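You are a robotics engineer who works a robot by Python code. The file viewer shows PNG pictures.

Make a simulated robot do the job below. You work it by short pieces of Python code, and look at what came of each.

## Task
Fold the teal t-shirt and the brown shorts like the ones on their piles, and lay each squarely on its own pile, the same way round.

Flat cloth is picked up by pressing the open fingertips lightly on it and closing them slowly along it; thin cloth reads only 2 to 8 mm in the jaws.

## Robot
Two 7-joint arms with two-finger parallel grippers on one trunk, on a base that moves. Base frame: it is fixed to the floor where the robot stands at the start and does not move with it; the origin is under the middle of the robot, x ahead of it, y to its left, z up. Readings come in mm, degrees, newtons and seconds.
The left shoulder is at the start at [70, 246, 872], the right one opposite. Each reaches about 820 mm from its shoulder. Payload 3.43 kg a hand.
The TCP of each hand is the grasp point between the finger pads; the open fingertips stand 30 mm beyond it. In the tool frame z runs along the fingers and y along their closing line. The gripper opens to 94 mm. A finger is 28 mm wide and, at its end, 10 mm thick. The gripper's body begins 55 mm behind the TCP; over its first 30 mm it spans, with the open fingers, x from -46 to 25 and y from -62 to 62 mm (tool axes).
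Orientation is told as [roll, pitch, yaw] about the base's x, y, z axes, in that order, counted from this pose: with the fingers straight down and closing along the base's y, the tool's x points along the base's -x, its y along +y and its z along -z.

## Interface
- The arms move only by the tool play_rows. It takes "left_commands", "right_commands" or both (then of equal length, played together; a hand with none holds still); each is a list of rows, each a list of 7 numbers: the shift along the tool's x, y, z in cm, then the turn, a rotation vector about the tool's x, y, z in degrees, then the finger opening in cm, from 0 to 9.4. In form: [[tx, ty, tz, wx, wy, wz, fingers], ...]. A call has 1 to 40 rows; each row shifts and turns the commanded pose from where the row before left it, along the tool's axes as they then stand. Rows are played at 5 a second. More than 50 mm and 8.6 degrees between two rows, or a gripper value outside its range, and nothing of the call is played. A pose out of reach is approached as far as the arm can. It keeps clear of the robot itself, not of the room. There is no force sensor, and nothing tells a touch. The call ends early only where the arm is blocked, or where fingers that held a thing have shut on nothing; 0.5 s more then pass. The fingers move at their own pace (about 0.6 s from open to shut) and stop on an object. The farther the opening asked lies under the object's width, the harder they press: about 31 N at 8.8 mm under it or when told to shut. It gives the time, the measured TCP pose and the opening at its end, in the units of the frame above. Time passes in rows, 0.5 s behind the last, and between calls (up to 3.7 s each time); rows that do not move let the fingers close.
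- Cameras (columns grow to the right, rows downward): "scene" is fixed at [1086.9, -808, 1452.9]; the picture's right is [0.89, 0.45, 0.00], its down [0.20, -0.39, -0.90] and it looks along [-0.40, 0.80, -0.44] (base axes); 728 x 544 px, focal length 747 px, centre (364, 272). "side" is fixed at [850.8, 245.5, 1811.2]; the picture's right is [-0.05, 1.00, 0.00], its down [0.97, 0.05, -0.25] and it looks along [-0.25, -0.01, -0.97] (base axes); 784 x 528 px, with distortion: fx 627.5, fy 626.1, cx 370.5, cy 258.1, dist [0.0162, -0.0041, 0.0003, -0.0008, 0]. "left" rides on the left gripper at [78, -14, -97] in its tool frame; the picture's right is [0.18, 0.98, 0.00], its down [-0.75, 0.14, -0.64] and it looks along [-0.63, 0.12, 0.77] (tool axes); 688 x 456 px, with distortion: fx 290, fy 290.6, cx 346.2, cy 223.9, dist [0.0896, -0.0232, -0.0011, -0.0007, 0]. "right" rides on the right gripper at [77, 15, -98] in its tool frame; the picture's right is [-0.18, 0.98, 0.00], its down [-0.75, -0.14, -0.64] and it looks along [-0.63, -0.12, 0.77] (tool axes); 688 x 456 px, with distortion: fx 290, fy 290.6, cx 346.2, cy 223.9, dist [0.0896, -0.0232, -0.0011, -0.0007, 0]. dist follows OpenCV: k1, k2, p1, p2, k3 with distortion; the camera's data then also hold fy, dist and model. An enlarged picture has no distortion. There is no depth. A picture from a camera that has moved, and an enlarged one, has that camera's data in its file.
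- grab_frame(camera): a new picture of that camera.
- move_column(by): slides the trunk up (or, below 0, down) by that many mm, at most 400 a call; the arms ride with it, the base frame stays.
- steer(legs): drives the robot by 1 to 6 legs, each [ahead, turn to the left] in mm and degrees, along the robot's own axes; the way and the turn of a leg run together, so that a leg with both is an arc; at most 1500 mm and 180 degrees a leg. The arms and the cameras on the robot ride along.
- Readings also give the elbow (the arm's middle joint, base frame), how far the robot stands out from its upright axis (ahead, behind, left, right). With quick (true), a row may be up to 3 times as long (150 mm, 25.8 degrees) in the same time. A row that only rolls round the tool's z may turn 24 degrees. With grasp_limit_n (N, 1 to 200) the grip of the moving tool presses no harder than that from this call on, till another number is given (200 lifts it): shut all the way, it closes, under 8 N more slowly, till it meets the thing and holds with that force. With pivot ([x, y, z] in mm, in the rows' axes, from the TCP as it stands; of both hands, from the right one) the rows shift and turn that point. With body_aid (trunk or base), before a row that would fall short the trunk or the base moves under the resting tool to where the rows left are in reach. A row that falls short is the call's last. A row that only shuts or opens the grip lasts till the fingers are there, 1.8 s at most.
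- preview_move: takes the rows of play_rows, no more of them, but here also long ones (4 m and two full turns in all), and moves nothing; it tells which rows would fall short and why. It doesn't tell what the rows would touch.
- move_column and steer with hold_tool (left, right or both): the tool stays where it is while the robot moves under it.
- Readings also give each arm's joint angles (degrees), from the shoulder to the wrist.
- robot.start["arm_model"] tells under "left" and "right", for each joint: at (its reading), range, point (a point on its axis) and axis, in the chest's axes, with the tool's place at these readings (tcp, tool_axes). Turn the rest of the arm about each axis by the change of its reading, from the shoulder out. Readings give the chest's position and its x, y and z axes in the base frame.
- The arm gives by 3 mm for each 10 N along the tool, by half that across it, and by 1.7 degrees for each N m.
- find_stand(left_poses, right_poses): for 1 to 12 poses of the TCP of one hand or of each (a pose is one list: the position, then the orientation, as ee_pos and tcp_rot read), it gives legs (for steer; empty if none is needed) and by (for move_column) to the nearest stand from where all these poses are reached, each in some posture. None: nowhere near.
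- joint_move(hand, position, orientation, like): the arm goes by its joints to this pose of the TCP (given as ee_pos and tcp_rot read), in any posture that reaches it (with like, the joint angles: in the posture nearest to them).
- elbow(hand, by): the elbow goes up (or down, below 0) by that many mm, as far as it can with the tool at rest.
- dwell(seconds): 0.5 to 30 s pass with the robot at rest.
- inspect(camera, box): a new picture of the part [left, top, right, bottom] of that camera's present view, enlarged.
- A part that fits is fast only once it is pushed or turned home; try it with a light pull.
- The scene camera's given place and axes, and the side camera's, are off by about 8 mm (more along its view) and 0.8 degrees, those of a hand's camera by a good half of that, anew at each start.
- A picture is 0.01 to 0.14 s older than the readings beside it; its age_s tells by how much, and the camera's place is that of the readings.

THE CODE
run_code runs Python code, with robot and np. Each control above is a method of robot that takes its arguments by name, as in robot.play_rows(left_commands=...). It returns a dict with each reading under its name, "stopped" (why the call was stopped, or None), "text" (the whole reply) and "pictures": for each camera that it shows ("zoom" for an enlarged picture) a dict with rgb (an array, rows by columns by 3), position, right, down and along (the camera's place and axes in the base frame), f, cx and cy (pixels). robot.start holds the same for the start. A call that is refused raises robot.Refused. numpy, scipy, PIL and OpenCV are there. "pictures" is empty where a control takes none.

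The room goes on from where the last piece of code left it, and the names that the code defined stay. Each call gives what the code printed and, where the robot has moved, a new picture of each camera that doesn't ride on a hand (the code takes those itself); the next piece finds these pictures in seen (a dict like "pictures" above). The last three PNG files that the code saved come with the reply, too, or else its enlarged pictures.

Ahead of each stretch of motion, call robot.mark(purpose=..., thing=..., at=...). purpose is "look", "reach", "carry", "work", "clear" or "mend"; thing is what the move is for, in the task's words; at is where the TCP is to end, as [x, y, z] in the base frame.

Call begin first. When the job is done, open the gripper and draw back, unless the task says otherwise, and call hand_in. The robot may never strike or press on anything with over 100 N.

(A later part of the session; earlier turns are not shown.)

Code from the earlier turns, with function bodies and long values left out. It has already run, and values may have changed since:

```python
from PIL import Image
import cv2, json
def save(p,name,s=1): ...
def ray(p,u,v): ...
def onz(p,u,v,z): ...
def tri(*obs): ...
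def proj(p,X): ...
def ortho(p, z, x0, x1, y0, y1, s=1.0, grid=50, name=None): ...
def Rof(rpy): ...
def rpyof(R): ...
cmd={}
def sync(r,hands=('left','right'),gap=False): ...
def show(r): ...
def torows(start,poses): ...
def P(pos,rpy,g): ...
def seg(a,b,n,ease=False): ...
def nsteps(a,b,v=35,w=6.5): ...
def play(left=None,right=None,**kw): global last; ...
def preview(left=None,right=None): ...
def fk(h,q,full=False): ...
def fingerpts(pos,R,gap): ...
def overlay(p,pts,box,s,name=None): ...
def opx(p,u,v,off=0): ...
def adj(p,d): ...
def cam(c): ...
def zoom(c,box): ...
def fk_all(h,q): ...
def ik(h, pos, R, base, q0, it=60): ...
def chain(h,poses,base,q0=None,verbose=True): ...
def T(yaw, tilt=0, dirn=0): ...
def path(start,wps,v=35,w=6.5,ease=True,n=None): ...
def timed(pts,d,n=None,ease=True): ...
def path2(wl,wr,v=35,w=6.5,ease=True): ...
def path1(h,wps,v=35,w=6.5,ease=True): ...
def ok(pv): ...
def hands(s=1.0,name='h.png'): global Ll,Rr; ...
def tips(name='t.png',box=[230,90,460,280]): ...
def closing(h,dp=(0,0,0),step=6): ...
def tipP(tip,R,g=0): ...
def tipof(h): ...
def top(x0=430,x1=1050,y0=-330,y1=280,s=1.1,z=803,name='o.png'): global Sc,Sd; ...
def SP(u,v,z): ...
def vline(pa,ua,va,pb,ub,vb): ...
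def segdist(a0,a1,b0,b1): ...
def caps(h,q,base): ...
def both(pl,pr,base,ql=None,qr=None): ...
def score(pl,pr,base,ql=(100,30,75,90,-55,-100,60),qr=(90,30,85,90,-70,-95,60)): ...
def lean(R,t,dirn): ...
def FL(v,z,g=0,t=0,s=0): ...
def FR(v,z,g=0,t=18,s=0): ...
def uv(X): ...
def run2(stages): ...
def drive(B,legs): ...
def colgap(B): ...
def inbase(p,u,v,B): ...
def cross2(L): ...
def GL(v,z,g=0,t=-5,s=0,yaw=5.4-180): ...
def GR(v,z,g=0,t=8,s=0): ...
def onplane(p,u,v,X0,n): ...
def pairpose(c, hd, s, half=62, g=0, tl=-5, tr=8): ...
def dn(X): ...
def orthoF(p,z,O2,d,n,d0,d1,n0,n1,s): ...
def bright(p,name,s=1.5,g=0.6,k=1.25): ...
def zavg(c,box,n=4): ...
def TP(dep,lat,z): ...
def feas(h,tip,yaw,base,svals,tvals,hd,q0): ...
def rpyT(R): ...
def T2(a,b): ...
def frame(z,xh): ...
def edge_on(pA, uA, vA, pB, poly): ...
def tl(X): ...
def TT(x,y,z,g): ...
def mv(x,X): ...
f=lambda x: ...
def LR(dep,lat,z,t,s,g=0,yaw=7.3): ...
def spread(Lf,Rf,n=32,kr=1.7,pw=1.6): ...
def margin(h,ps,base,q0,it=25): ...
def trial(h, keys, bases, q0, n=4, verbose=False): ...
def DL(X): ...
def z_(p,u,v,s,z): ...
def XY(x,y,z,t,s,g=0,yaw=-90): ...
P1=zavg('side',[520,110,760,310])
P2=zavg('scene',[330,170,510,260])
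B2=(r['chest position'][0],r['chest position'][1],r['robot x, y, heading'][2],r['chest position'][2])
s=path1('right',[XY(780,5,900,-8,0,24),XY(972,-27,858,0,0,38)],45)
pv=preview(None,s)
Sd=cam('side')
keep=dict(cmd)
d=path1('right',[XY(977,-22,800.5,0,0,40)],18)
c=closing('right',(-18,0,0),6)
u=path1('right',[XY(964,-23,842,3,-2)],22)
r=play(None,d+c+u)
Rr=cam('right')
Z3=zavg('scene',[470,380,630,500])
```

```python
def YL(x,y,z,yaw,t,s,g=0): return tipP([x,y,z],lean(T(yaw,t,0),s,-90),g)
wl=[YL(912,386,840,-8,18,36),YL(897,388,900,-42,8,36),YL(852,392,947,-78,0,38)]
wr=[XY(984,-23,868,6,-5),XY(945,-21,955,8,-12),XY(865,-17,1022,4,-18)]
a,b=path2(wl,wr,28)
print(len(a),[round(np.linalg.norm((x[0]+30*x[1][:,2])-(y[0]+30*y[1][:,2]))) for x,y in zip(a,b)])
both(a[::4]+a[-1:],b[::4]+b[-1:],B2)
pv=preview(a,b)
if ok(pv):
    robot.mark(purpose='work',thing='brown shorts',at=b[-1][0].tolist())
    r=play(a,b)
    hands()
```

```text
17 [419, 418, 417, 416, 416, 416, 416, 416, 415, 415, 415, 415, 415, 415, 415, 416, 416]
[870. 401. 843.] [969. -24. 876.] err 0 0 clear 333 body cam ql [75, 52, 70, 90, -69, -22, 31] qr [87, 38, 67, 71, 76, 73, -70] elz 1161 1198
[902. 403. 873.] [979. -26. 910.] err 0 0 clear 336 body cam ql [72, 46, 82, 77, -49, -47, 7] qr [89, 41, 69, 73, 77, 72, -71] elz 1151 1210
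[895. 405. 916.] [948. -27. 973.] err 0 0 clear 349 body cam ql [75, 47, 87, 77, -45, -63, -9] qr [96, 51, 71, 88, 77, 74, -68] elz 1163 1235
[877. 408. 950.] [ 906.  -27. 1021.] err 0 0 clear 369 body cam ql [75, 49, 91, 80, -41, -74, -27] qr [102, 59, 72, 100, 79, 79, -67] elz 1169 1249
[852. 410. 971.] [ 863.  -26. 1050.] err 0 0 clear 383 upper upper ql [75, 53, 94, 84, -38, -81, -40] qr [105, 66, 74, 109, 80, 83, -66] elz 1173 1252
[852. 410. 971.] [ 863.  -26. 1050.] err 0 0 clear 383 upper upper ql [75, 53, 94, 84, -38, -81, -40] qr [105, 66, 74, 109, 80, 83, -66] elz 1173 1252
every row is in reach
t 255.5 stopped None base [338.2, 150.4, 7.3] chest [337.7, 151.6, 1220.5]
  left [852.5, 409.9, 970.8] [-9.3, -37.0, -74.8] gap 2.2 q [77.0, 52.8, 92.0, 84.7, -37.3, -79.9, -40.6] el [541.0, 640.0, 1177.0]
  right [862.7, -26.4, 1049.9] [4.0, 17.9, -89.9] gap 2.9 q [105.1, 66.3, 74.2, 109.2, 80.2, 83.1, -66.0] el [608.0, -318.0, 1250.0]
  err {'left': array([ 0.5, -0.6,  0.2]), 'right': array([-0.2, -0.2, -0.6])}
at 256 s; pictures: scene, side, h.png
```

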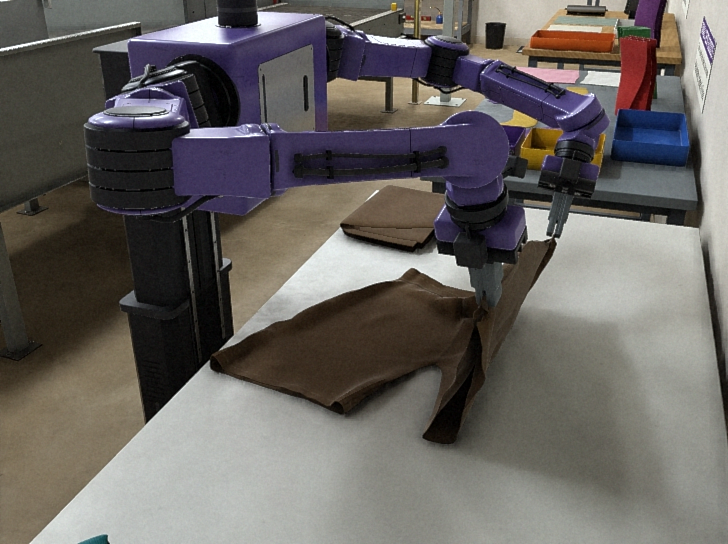

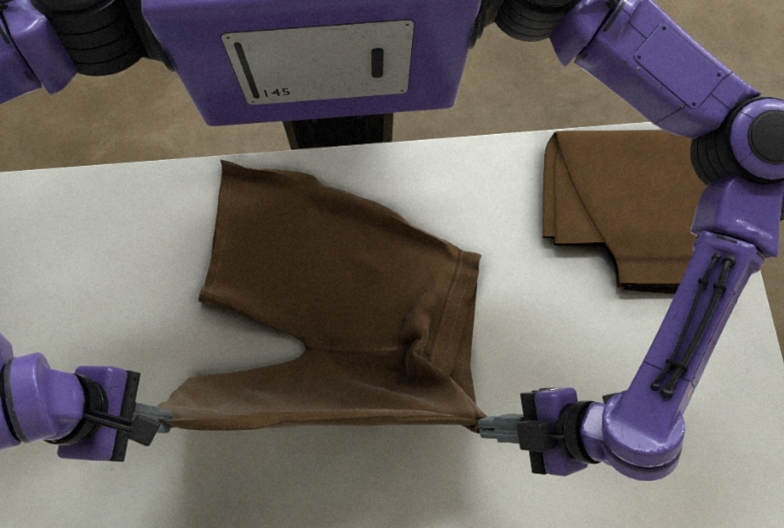

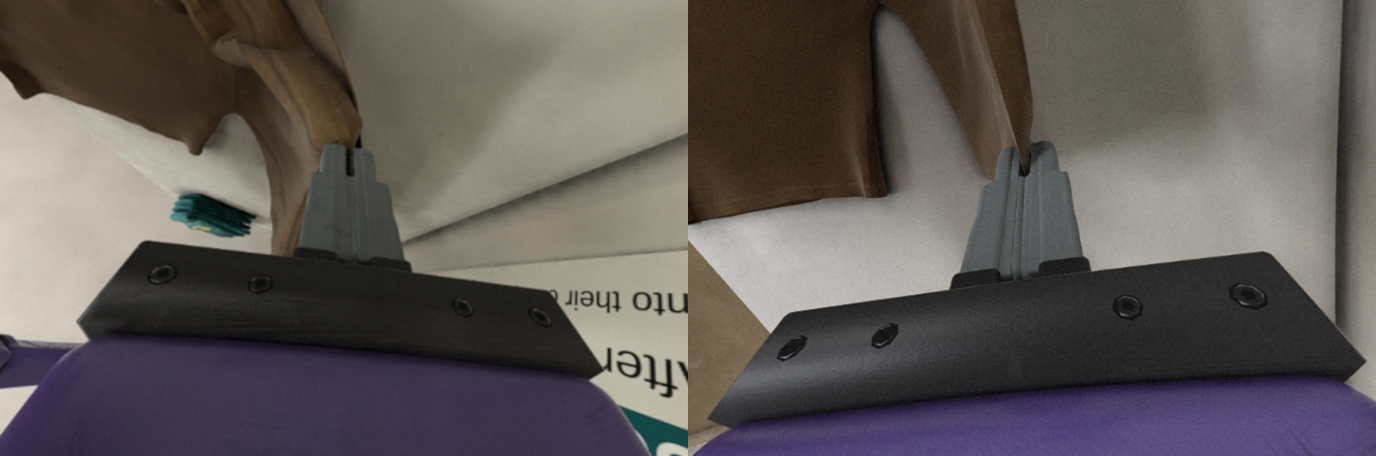

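```python
Z1=zavg('side',[340,235,520,445]);bright(Z1,'z1.png',1.6,0.55,1.4)
Ll=zavg('left',[120,0,440,200]);bright(Ll,'l.png',1.5,0.55,1.4)
Z2=zavg('scene',[200,240,520,460]);bright(Z2,'z2.png',1.6,0.55,1.4)
Sd=cam('side')
for nm,u,v,z in (('H2',220,160,812),('near inseam',199,301,803),('crotch',306,350,803),('W2',481,254,812),('hip',323,185,803)): print(nm,onz(Sd,u,v,z).round())
```

```text
H2 [426. -42. 812.]
near inseam [673. -52. 803.]
crotch [745. 128. 803.]
W2 [575. 407. 812.]
hip [461. 137. 803.]
at 256 s; pictures: z1.png, l.png, z2.png
```

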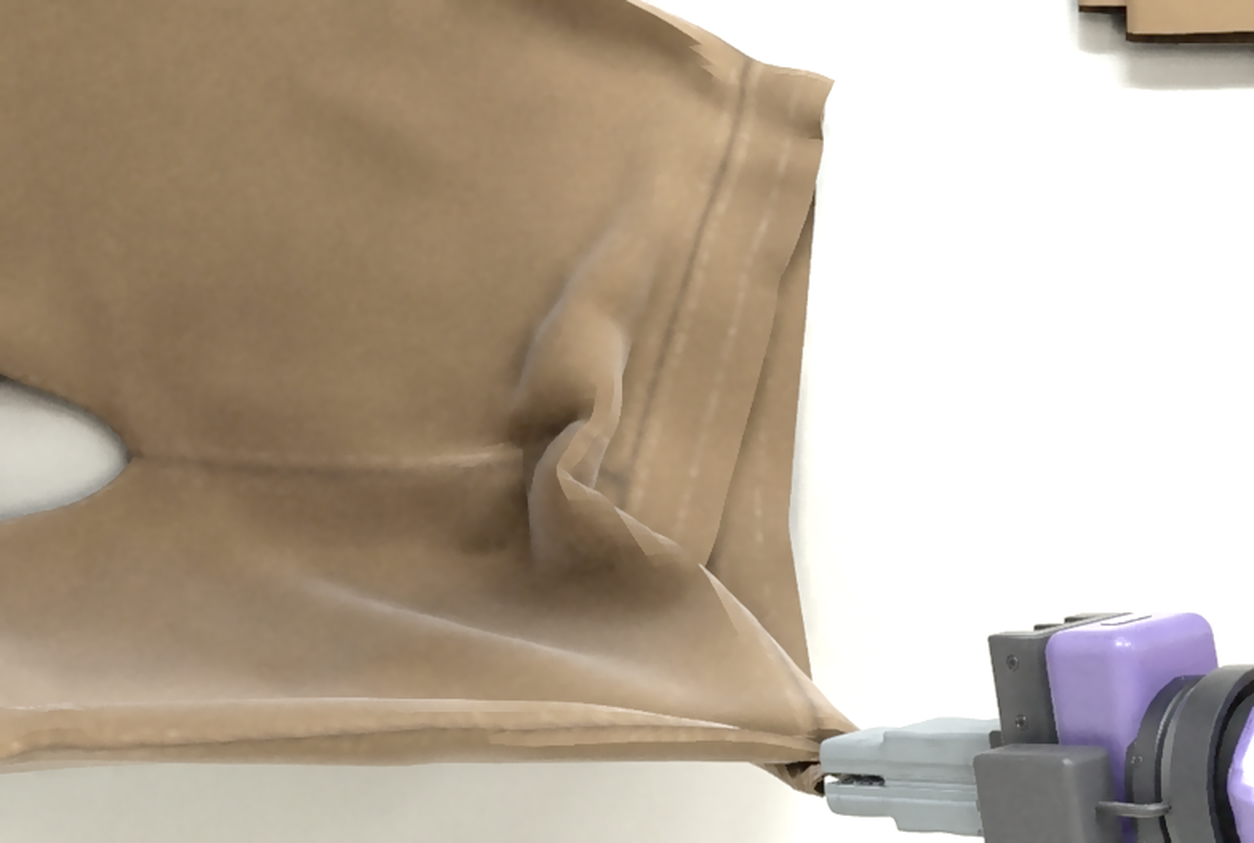

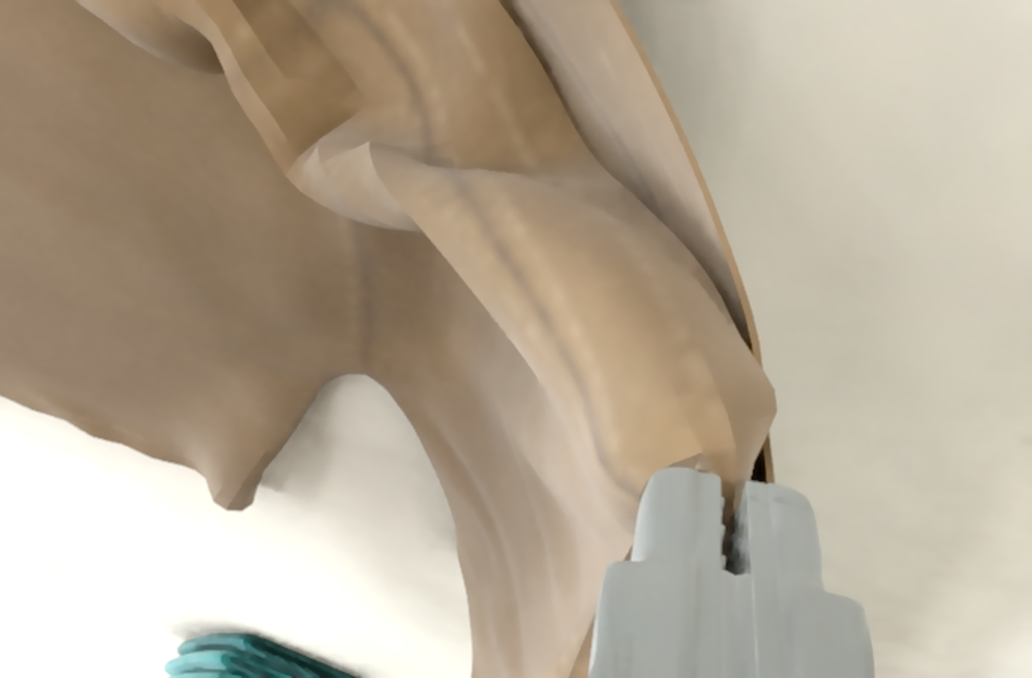

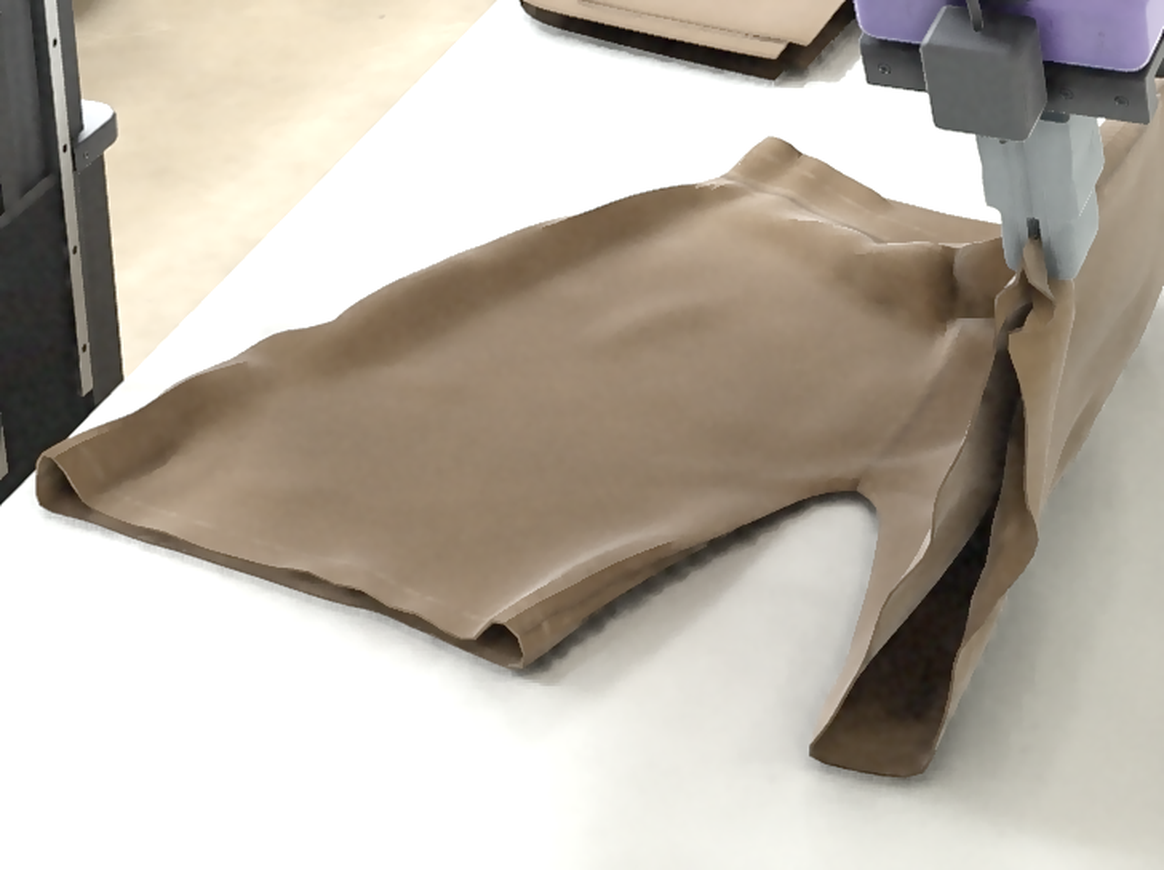

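```python
A_=zoom('side',[330,195,510,455]);B_=zoom('scene',[300,230,600,420])
pts=[]
for nm,a_,b_ in (('crotch',(228,426),(458,615)),('base',(470,426),(553,483)),('mid',(520,400),(562,425)),('top',(612,388),(583,332))):
    X,e=tri((A_,a_[0]/1.6,a_[1]/1.6),(B_,b_[0]/1.7,b_[1]/1.7));print(nm,X.round(),e);pts.append(X)
for z in (804,815):
    w=z_(A_,633,413,1.6,z);e_=z_(A_,703,420,1.6,804);print('band',w.round(),'edge',e_.round(),np.linalg.norm(w-e_))
    P_=np.array(pts+[w,e_]);print('len',np.linalg.norm(np.diff(P_,axis=0),axis=1).round(),np.linalg.norm(np.diff(P_,axis=0),axis=1).sum())
print('under edge',z_(A_,750,420,1.6,801).round())
Zp=zavg('scene',[450,195,505,240]);bright(Zp,'z1.png',1.6,0.5,1.4)
Zq=zavg('side',[610,265,750,305]);bright(Zq,'z2.png',1.8,0.5,1.4)
```

```text
crotch [708. 111. 807.] [0.2, 0.2]
base [701. 231. 800.] [0.8, 0.8]
mid [691. 256. 814.] [1.9, 1.9]
top [685. 300. 836.] [0.2, 0.2]
band [692. 313. 804.] edge [694. 347. 804.] 35.01685973764408
len [120.  30.  49.  35.  35.] 269.78549265380826
band [694. 312. 815.] edge [694. 347. 804.] 37.35416904687727
len [120.  30.  49.  26.  37.] 262.6793050701889
under edge [692. 371. 801.]
at 256 s; pictures: z1.png, z2.png
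```

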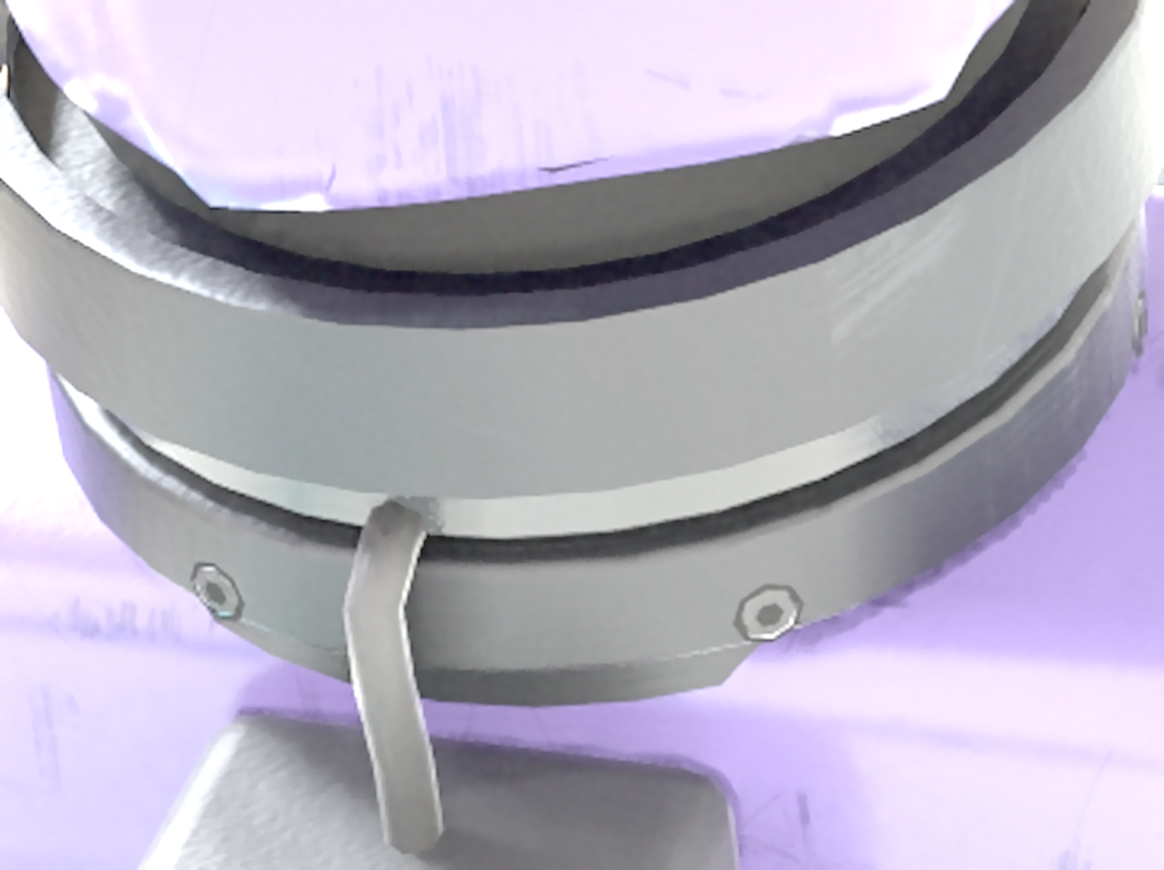

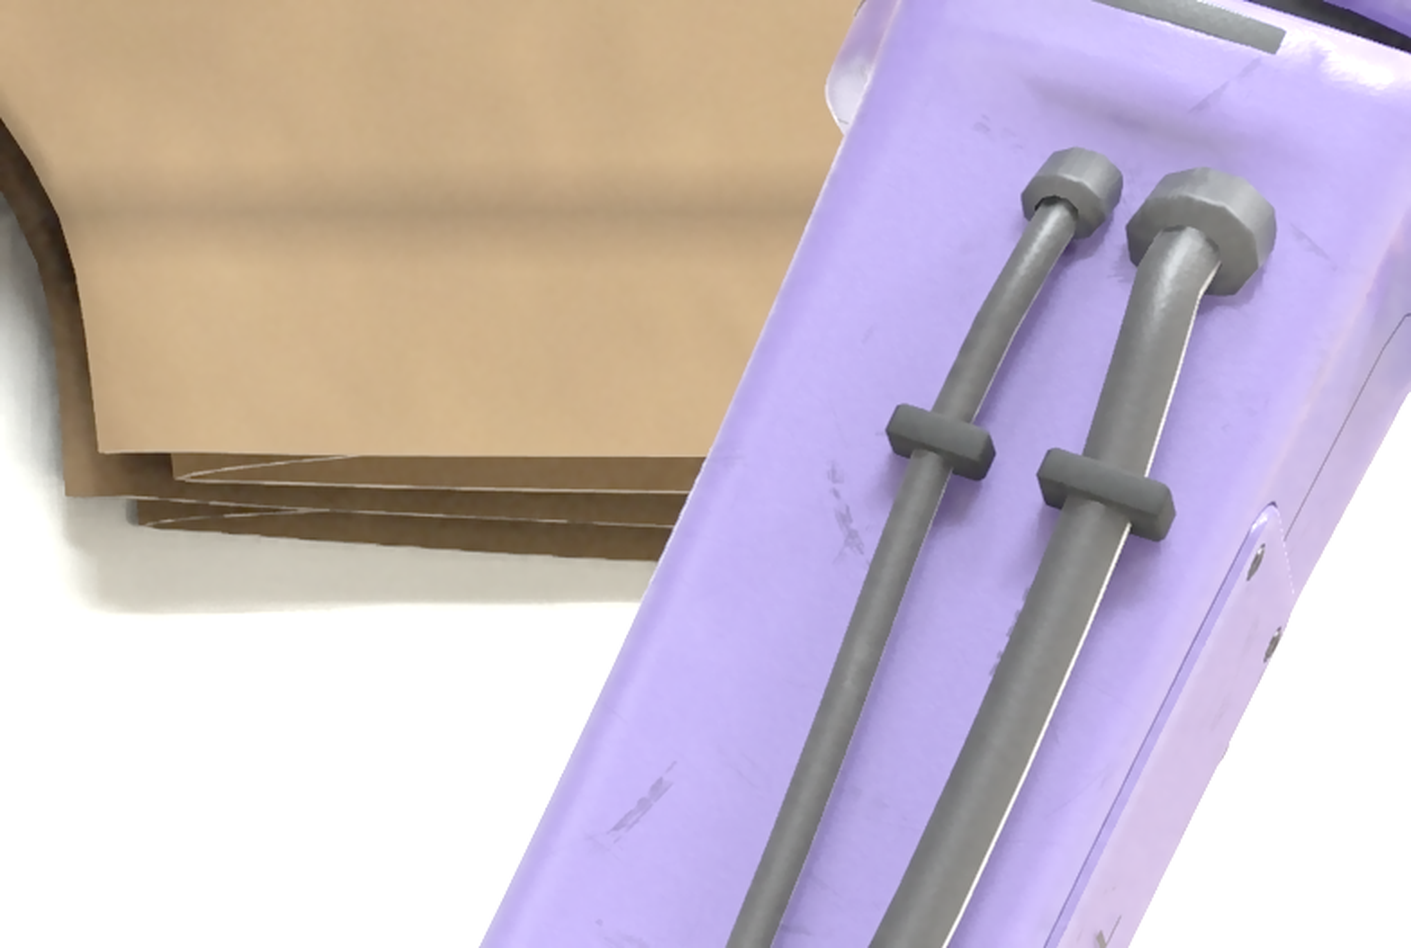

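```python
for z in (822,828,834):
    c=[z_(P1,u,v,1.6,z) for u,v in ((985,168),(1000,290),(1030,480),(1052,620),(1070,731))]
    w=[z_(P1,1070,731,1.6,z),z_(P1,690,731,1.6,z),z_(Zq,700,456,1.8,z),z_(Zq,100,452,1.8,z)]
    print(z,[x[:2].round().tolist() for x in c],[x[:2].round().tolist() for x in w])
    d=c[-1]-c[0];e=w[0]-w[-1];print('  centre dir',np.degrees(np.arctan2(d[1],d[0])).round(1),'waist dir',np.degrees(np.arctan2(e[1],e[0])).round(1),np.linalg.norm(e).round())
print('band line',z_(Zq,100,213,1.8,826).round(),z_(Zq,780,213,1.8,826).round(),z_(P1,1050,628,1.6,826).round())
print('hem',z_(P1,293,561,1.6,820).round(),z_(P1,490,557,1.6,820).round())
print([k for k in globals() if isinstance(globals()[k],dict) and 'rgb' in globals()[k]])
import os;print(os.listdir('.'))
```

```text
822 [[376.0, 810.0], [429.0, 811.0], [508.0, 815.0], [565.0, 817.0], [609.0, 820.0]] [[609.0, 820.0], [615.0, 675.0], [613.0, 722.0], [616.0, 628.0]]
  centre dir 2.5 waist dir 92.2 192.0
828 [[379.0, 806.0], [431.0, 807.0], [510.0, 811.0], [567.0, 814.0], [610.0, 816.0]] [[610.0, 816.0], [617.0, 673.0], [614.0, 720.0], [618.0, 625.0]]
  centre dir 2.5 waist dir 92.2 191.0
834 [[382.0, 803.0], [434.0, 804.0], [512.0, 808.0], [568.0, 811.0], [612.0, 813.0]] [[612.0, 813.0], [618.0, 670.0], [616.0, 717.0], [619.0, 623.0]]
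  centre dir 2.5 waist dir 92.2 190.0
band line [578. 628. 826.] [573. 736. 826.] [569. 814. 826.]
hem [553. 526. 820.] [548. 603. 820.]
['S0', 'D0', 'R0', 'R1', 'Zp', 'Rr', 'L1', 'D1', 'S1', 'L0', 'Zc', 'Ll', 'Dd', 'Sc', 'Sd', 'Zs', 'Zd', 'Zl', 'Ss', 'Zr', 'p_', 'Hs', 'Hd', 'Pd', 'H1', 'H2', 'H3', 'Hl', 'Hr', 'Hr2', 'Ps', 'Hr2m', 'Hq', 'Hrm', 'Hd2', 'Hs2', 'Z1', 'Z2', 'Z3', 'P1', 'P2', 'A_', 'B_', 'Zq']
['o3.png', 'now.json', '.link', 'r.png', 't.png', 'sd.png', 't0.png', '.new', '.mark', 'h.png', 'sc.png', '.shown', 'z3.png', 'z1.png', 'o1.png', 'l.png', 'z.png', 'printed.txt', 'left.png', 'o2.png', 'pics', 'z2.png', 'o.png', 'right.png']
at 256 s; pictures: none, as the robot has not moved
```

```python
names=['S0','D0','Dd','Zs','Zd','Zl','Ss','Zr','Hs','Hd','Pd','H1','H2','H3','Hl','Hr','Hr2','Ps','Hr2m','Hq','Hrm','Hd2','Hs2','Zc']
W=6;tiles=[]
for n in names:
    x=globals()[n]['rgb'].astype(np.float32)/255;x=(np.clip(1.2*x**0.6,0,1)*255).astype(np.uint8)
    t=cv2.resize(x,(280,200),interpolation=cv2.INTER_AREA);cv2.putText(t,n,(4,18),0,0.6,(255,0,0),2);tiles.append(t)
Image.fromarray(np.vstack([np.hstack(tiles[i:i+W]) for i in range(0,len(tiles),W)])).save('o.png')
```

```text
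at 256 s; pictures: o.png
```

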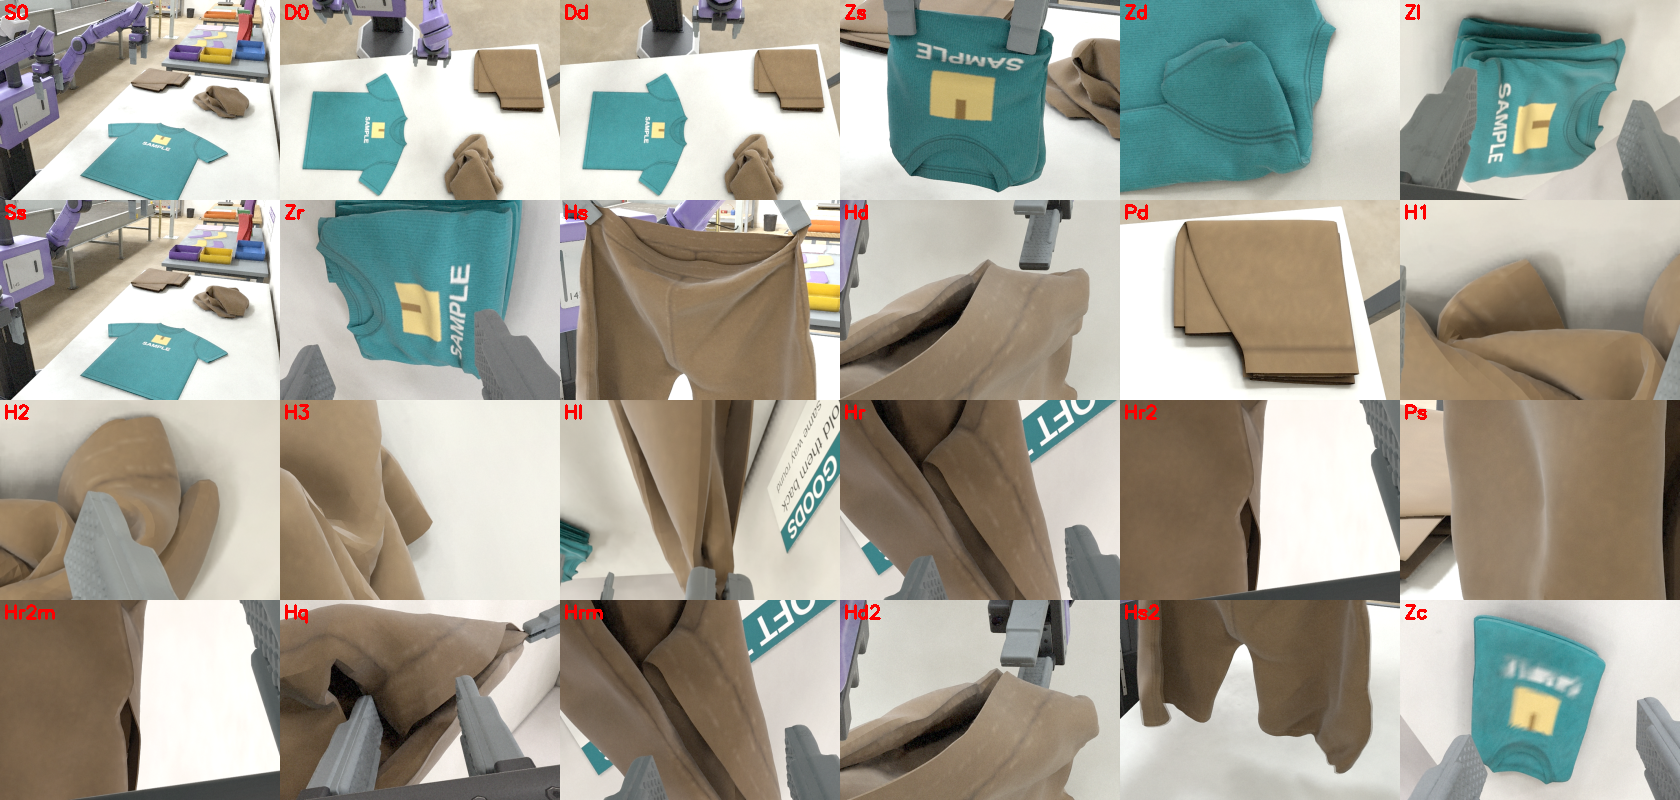

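```python
def line3(pa,a0,a1,pb,b0,b1):
    oa,d0=ray(pa,*a0);_,d1=ray(pa,*a1);ob,e0=ray(pb,*b0);_,e1=ray(pb,*b1)
    na=np.cross(d0,d1);nb=np.cross(e0,e1);d=np.cross(na,nb);d/=np.linalg.norm(d)
    X0=oa+d0*((ob-oa)@nb)/(d0@nb);X1=oa+d1*((ob-oa)@nb)/(d1@nb)
    Y1=ob+e1*((oa-ob)@na)/(e1@na)
    return d,X0,X1,Y1
print(line3(Zq,(178/1.8,480/1.8),(350/1.8,456/1.8),P2,(1015/1.8,602/1.8),(1040/1.8,553/1.8)))
im=Image.fromarray(P2['rgb']).crop((530,200,690,380)).resize((960,1080),Image.BICUBIC)
x=np.array(im).astype(np.float32)/255;Image.fromarray((np.clip(1.6*x**0.5,0,1)*255).astype(np.uint8)).save('z1.png')
Z1=zavg('side',[385,240,505,420],6)
o=ortho(Z1,804,560,860,250,440,4,grid=0).astype(np.float32)/255
Image.fromarray((np.clip(1.7*o**0.6,0,1)*255).astype(np.uint8)).save('z2.png')
```

```text
(array([-0.2,  1. , -0.1]), array([619.1, 641.5, 817.8]), array([612.9, 670.9, 813.3]), array([606.6, 700.7, 808.7]))
at 256 s; pictures: z1.png, z2.png
```

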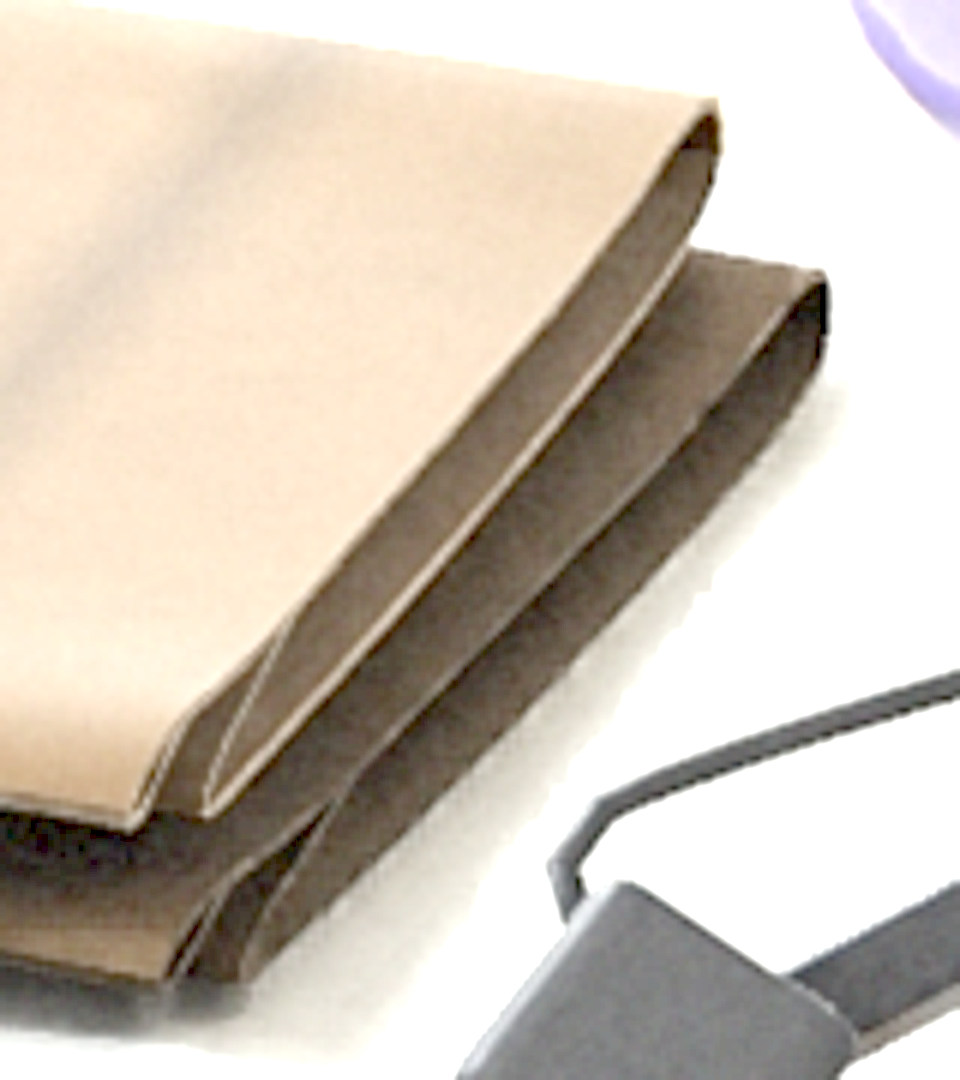

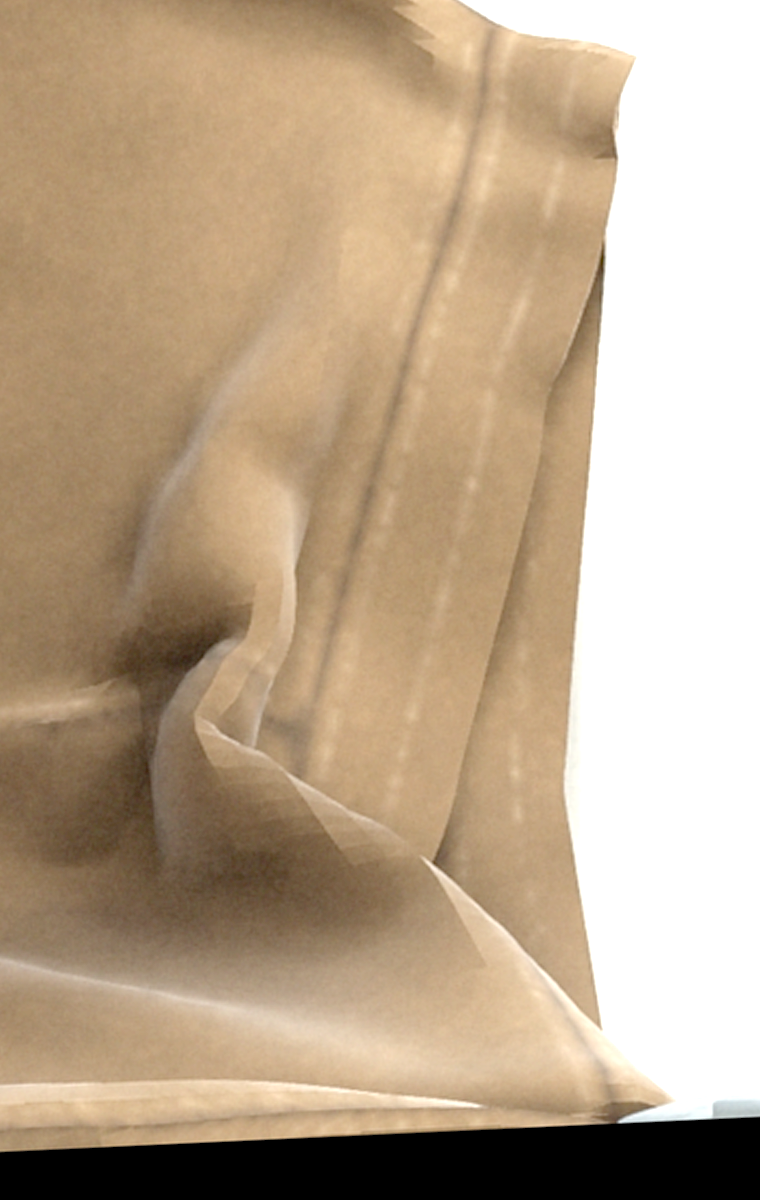

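```python
Z2=zavg('scene',[460,220,590,390],6);bright(Z2,'z2.png',1.8,0.5,1.7)
Ll=cam('left');bright(Ll,'l.png',1.8,0.6,1.3)
print(sorted(os.listdir('pics'))[-12:],len(os.listdir('pics')))
```

```text
['528_zoom.json', '528_zoom.png', '529_zoom.json', '529_zoom.png', '530_zoom.json', '530_zoom.png', '531_zoom.json', '531_zoom.png', '532_zoom.json', '532_zoom.png', '533_left.json', '533_left.png'] 978
at 256 s; pictures: z2.png, l.png
```

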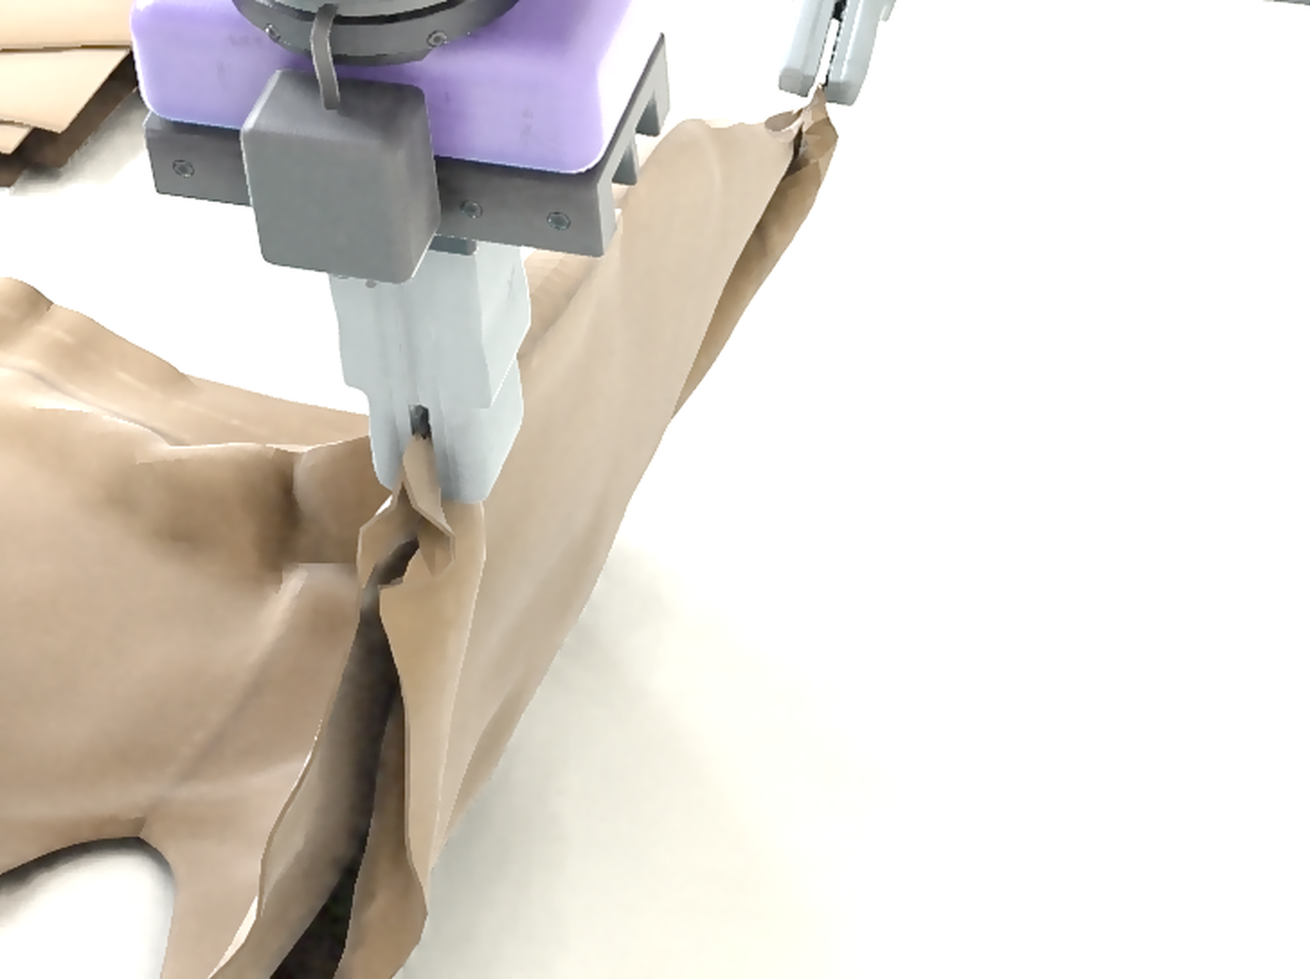

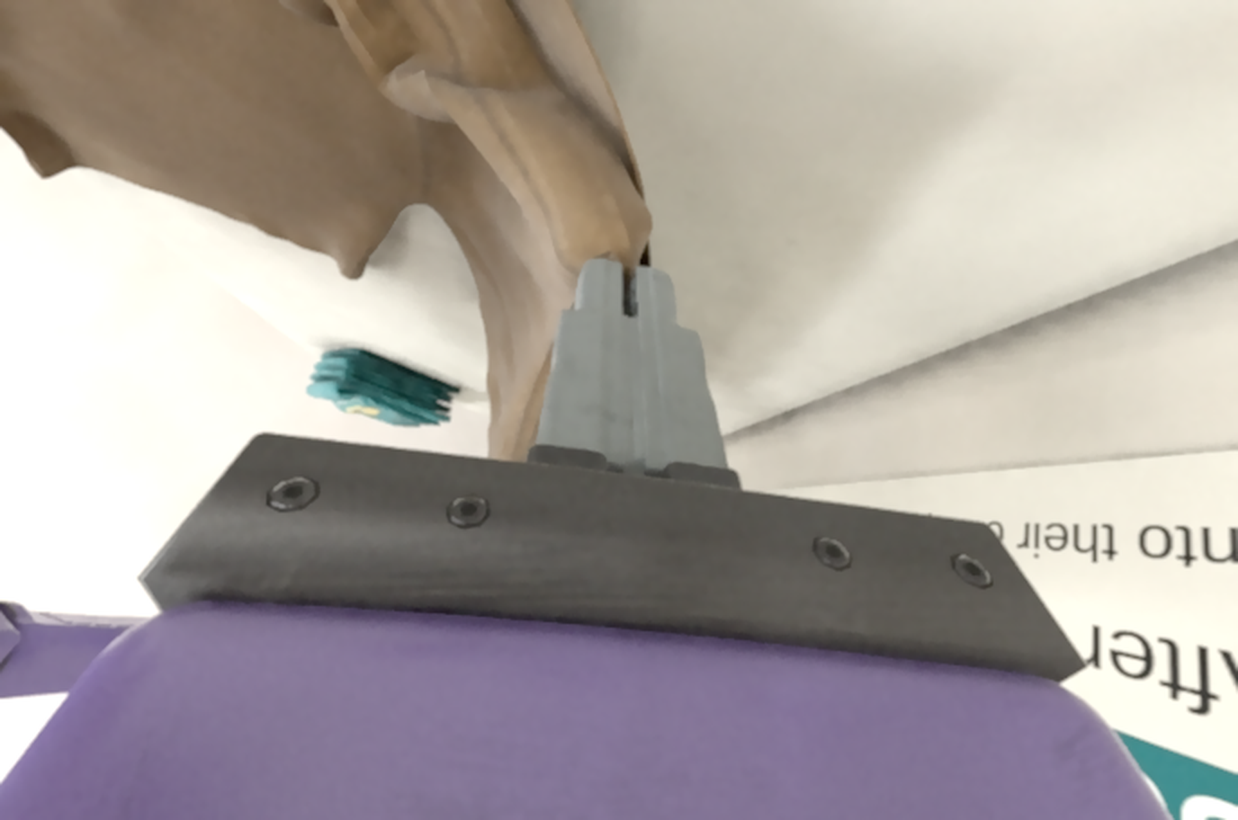

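```python
wl=[YL(775,396,1010,-84,-3,36),YL(700,398,1066,-88,-5,34)]
wr=[XY(778,-14,1088,-4,-18),XY(692,-12,1146,-12,-18)]
a,b=path2(wl,wr,28)
print(len(a),[round(np.linalg.norm((x[0]+30*x[1][:,2])-(y[0]+30*y[1][:,2]))) for x,y in zip(a,b)])
both(a[::4]+a[-1:],b[::4]+b[-1:],B2)
pv=preview(a,b)
if ok(pv):
    robot.mark(purpose='work',thing='brown shorts',at=b[-1][0].tolist())
    r=play(a,b)
    hands();Z2=zavg('scene',[360,180,600,420],4);bright(Z2,'z2.png',1.8,0.5,1.6)
```

```text
9 [416, 417, 417, 417, 417, 418, 418, 418, 418]
[840. 411. 981.] [ 850.  -26. 1061.] err 0 0 clear 383 upper upper ql [78, 55, 92, 88, -37, -81, -40] qr [106, 68, 74, 111, 81, 86, -66] elz 1183 1253
[ 769.  414. 1040.] [ 771.  -23. 1123.] err 0 0 clear 383 upper upper ql [84, 67, 93, 106, -35, -87, -34] qr [115, 73, 77, 121, 85, 101, -67] elz 1208 1263
[ 703.  415. 1091.] [ 698.  -21. 1174.] err 0 0 clear 380 body cam ql [89, 78, 95, 120, -29, -94, -28] qr [122, 77, 81, 129, 91, 113, -66] elz 1224 1267
[ 703.  415. 1091.] [ 698.  -21. 1174.] err 0 0 clear 380 body cam ql [89, 78, 95, 120, -29, -94, -28] qr [122, 77, 81, 129, 91, 113, -66] elz 1224 1267
every row is in reach
t 258.0 stopped None base [338.2, 150.4, 7.3] chest [337.8, 151.9, 1223.0]
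  left [703.1, 414.9, 1090.8] [-6.4, -34.2, -87.4] gap 2.2 q [88.6, 77.9, 95.6, 120.5, -28.7, -93.8, -27.9] el [430.0, 691.0, 1224.0]
  right [698.6, -20.0, 1173.1] [-12.0, 17.7, -90.0] gap 2.9 q [122.1, 76.8, 80.6, 128.8, 91.5, 113.1, -65.8] el [555.0, -346.0, 1269.0]
  err {'left': array([0.5, 0.2, 0. ]), 'right': array([ 0.4,  1.1, -0.8])}
at 259 s; pictures: scene, side, h.png, z2.png
```

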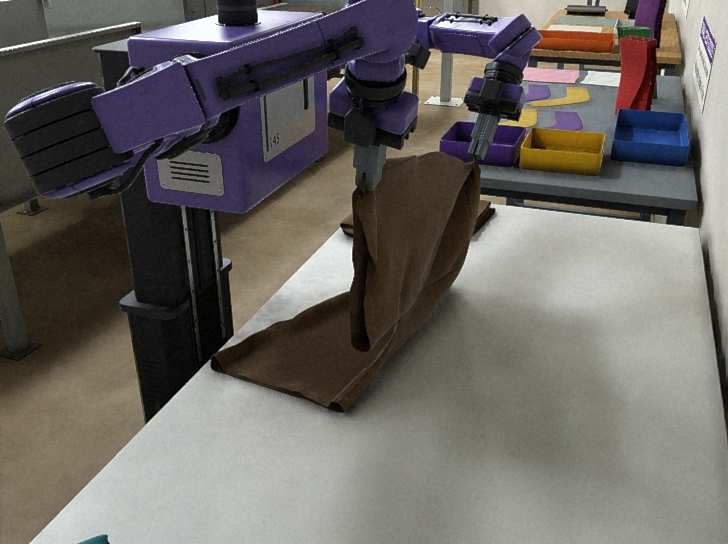

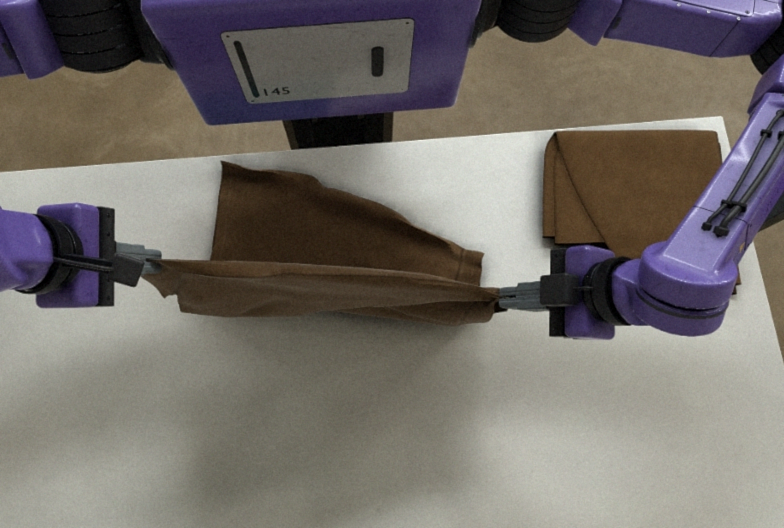

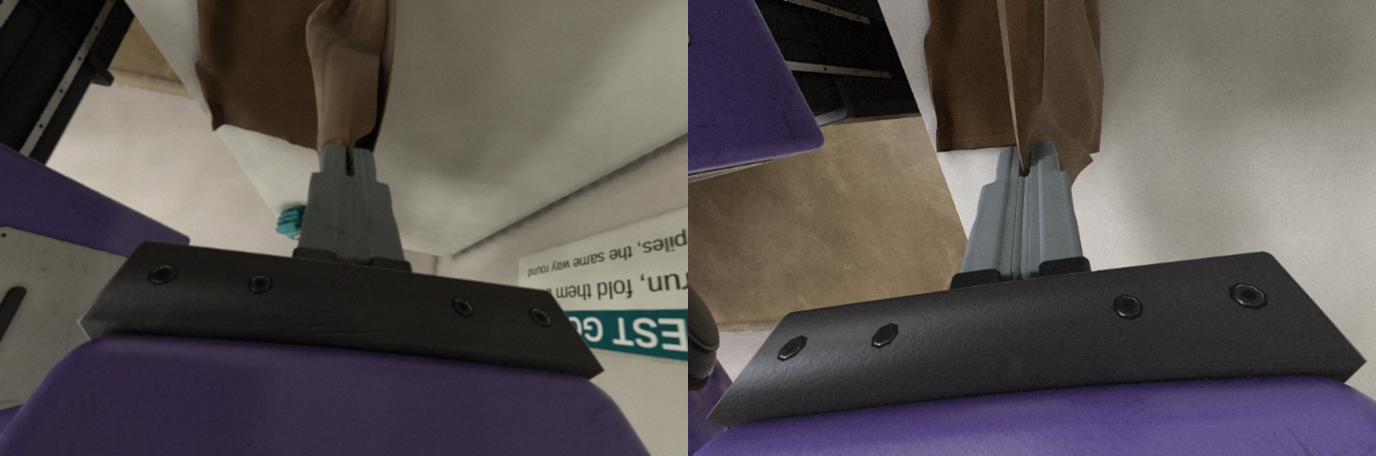

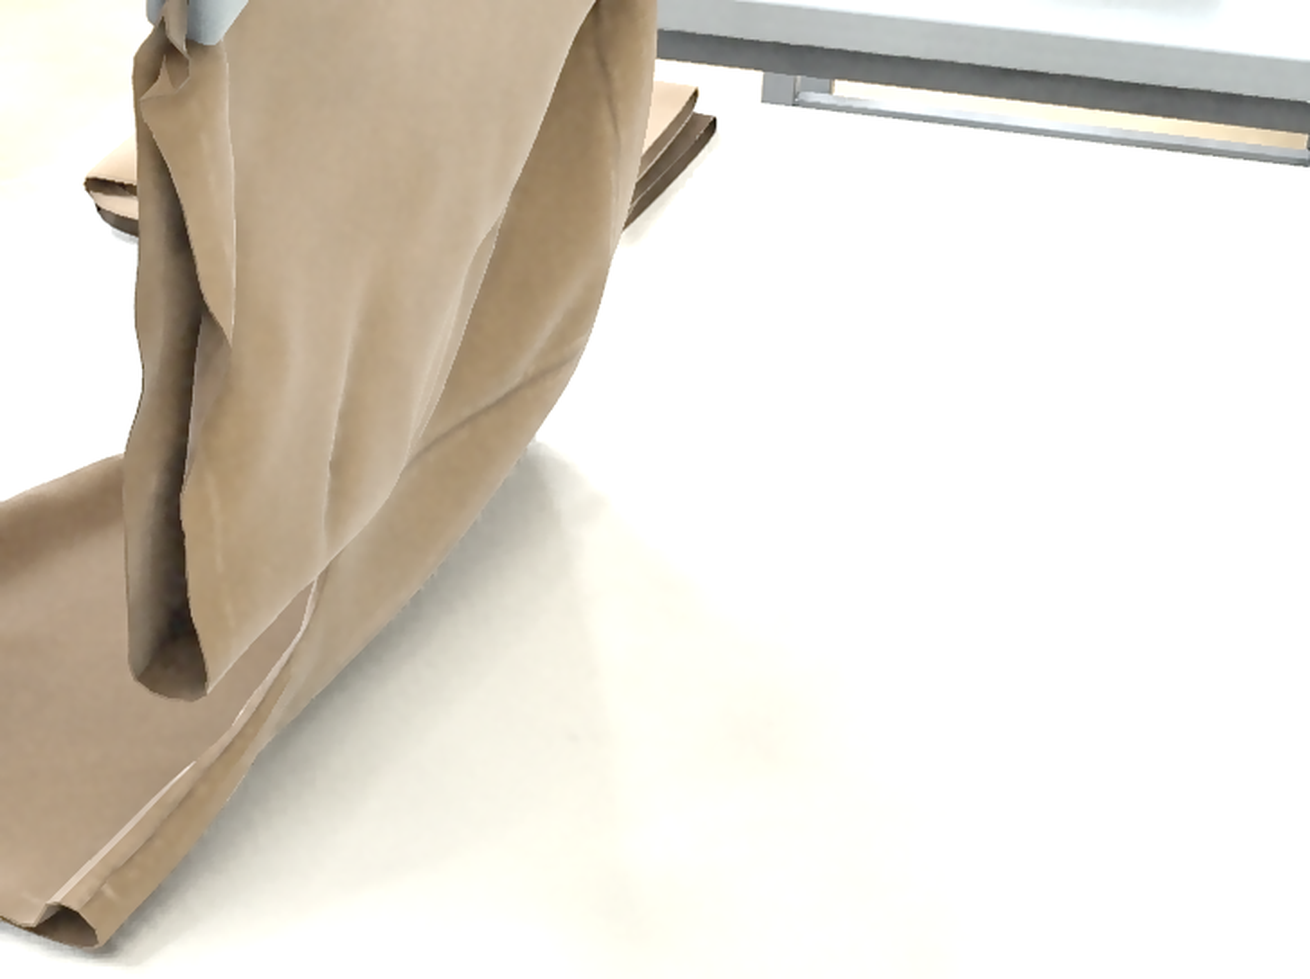

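```python
Z2=zavg('scene',[410,160,500,320],6);bright(Z2,'z2.png',1.8,0.5,1.7)
Z1=zavg('side',[400,240,520,340],6);bright(Z1,'z1.png',1.6,0.5,1.7)
Ll=zavg('left',[220,0,460,170],6);bright(Ll,'l.png',1.7,0.55,1.5)
```

```text
at 259 s; pictures: z2.png, z1.png, l.png
```

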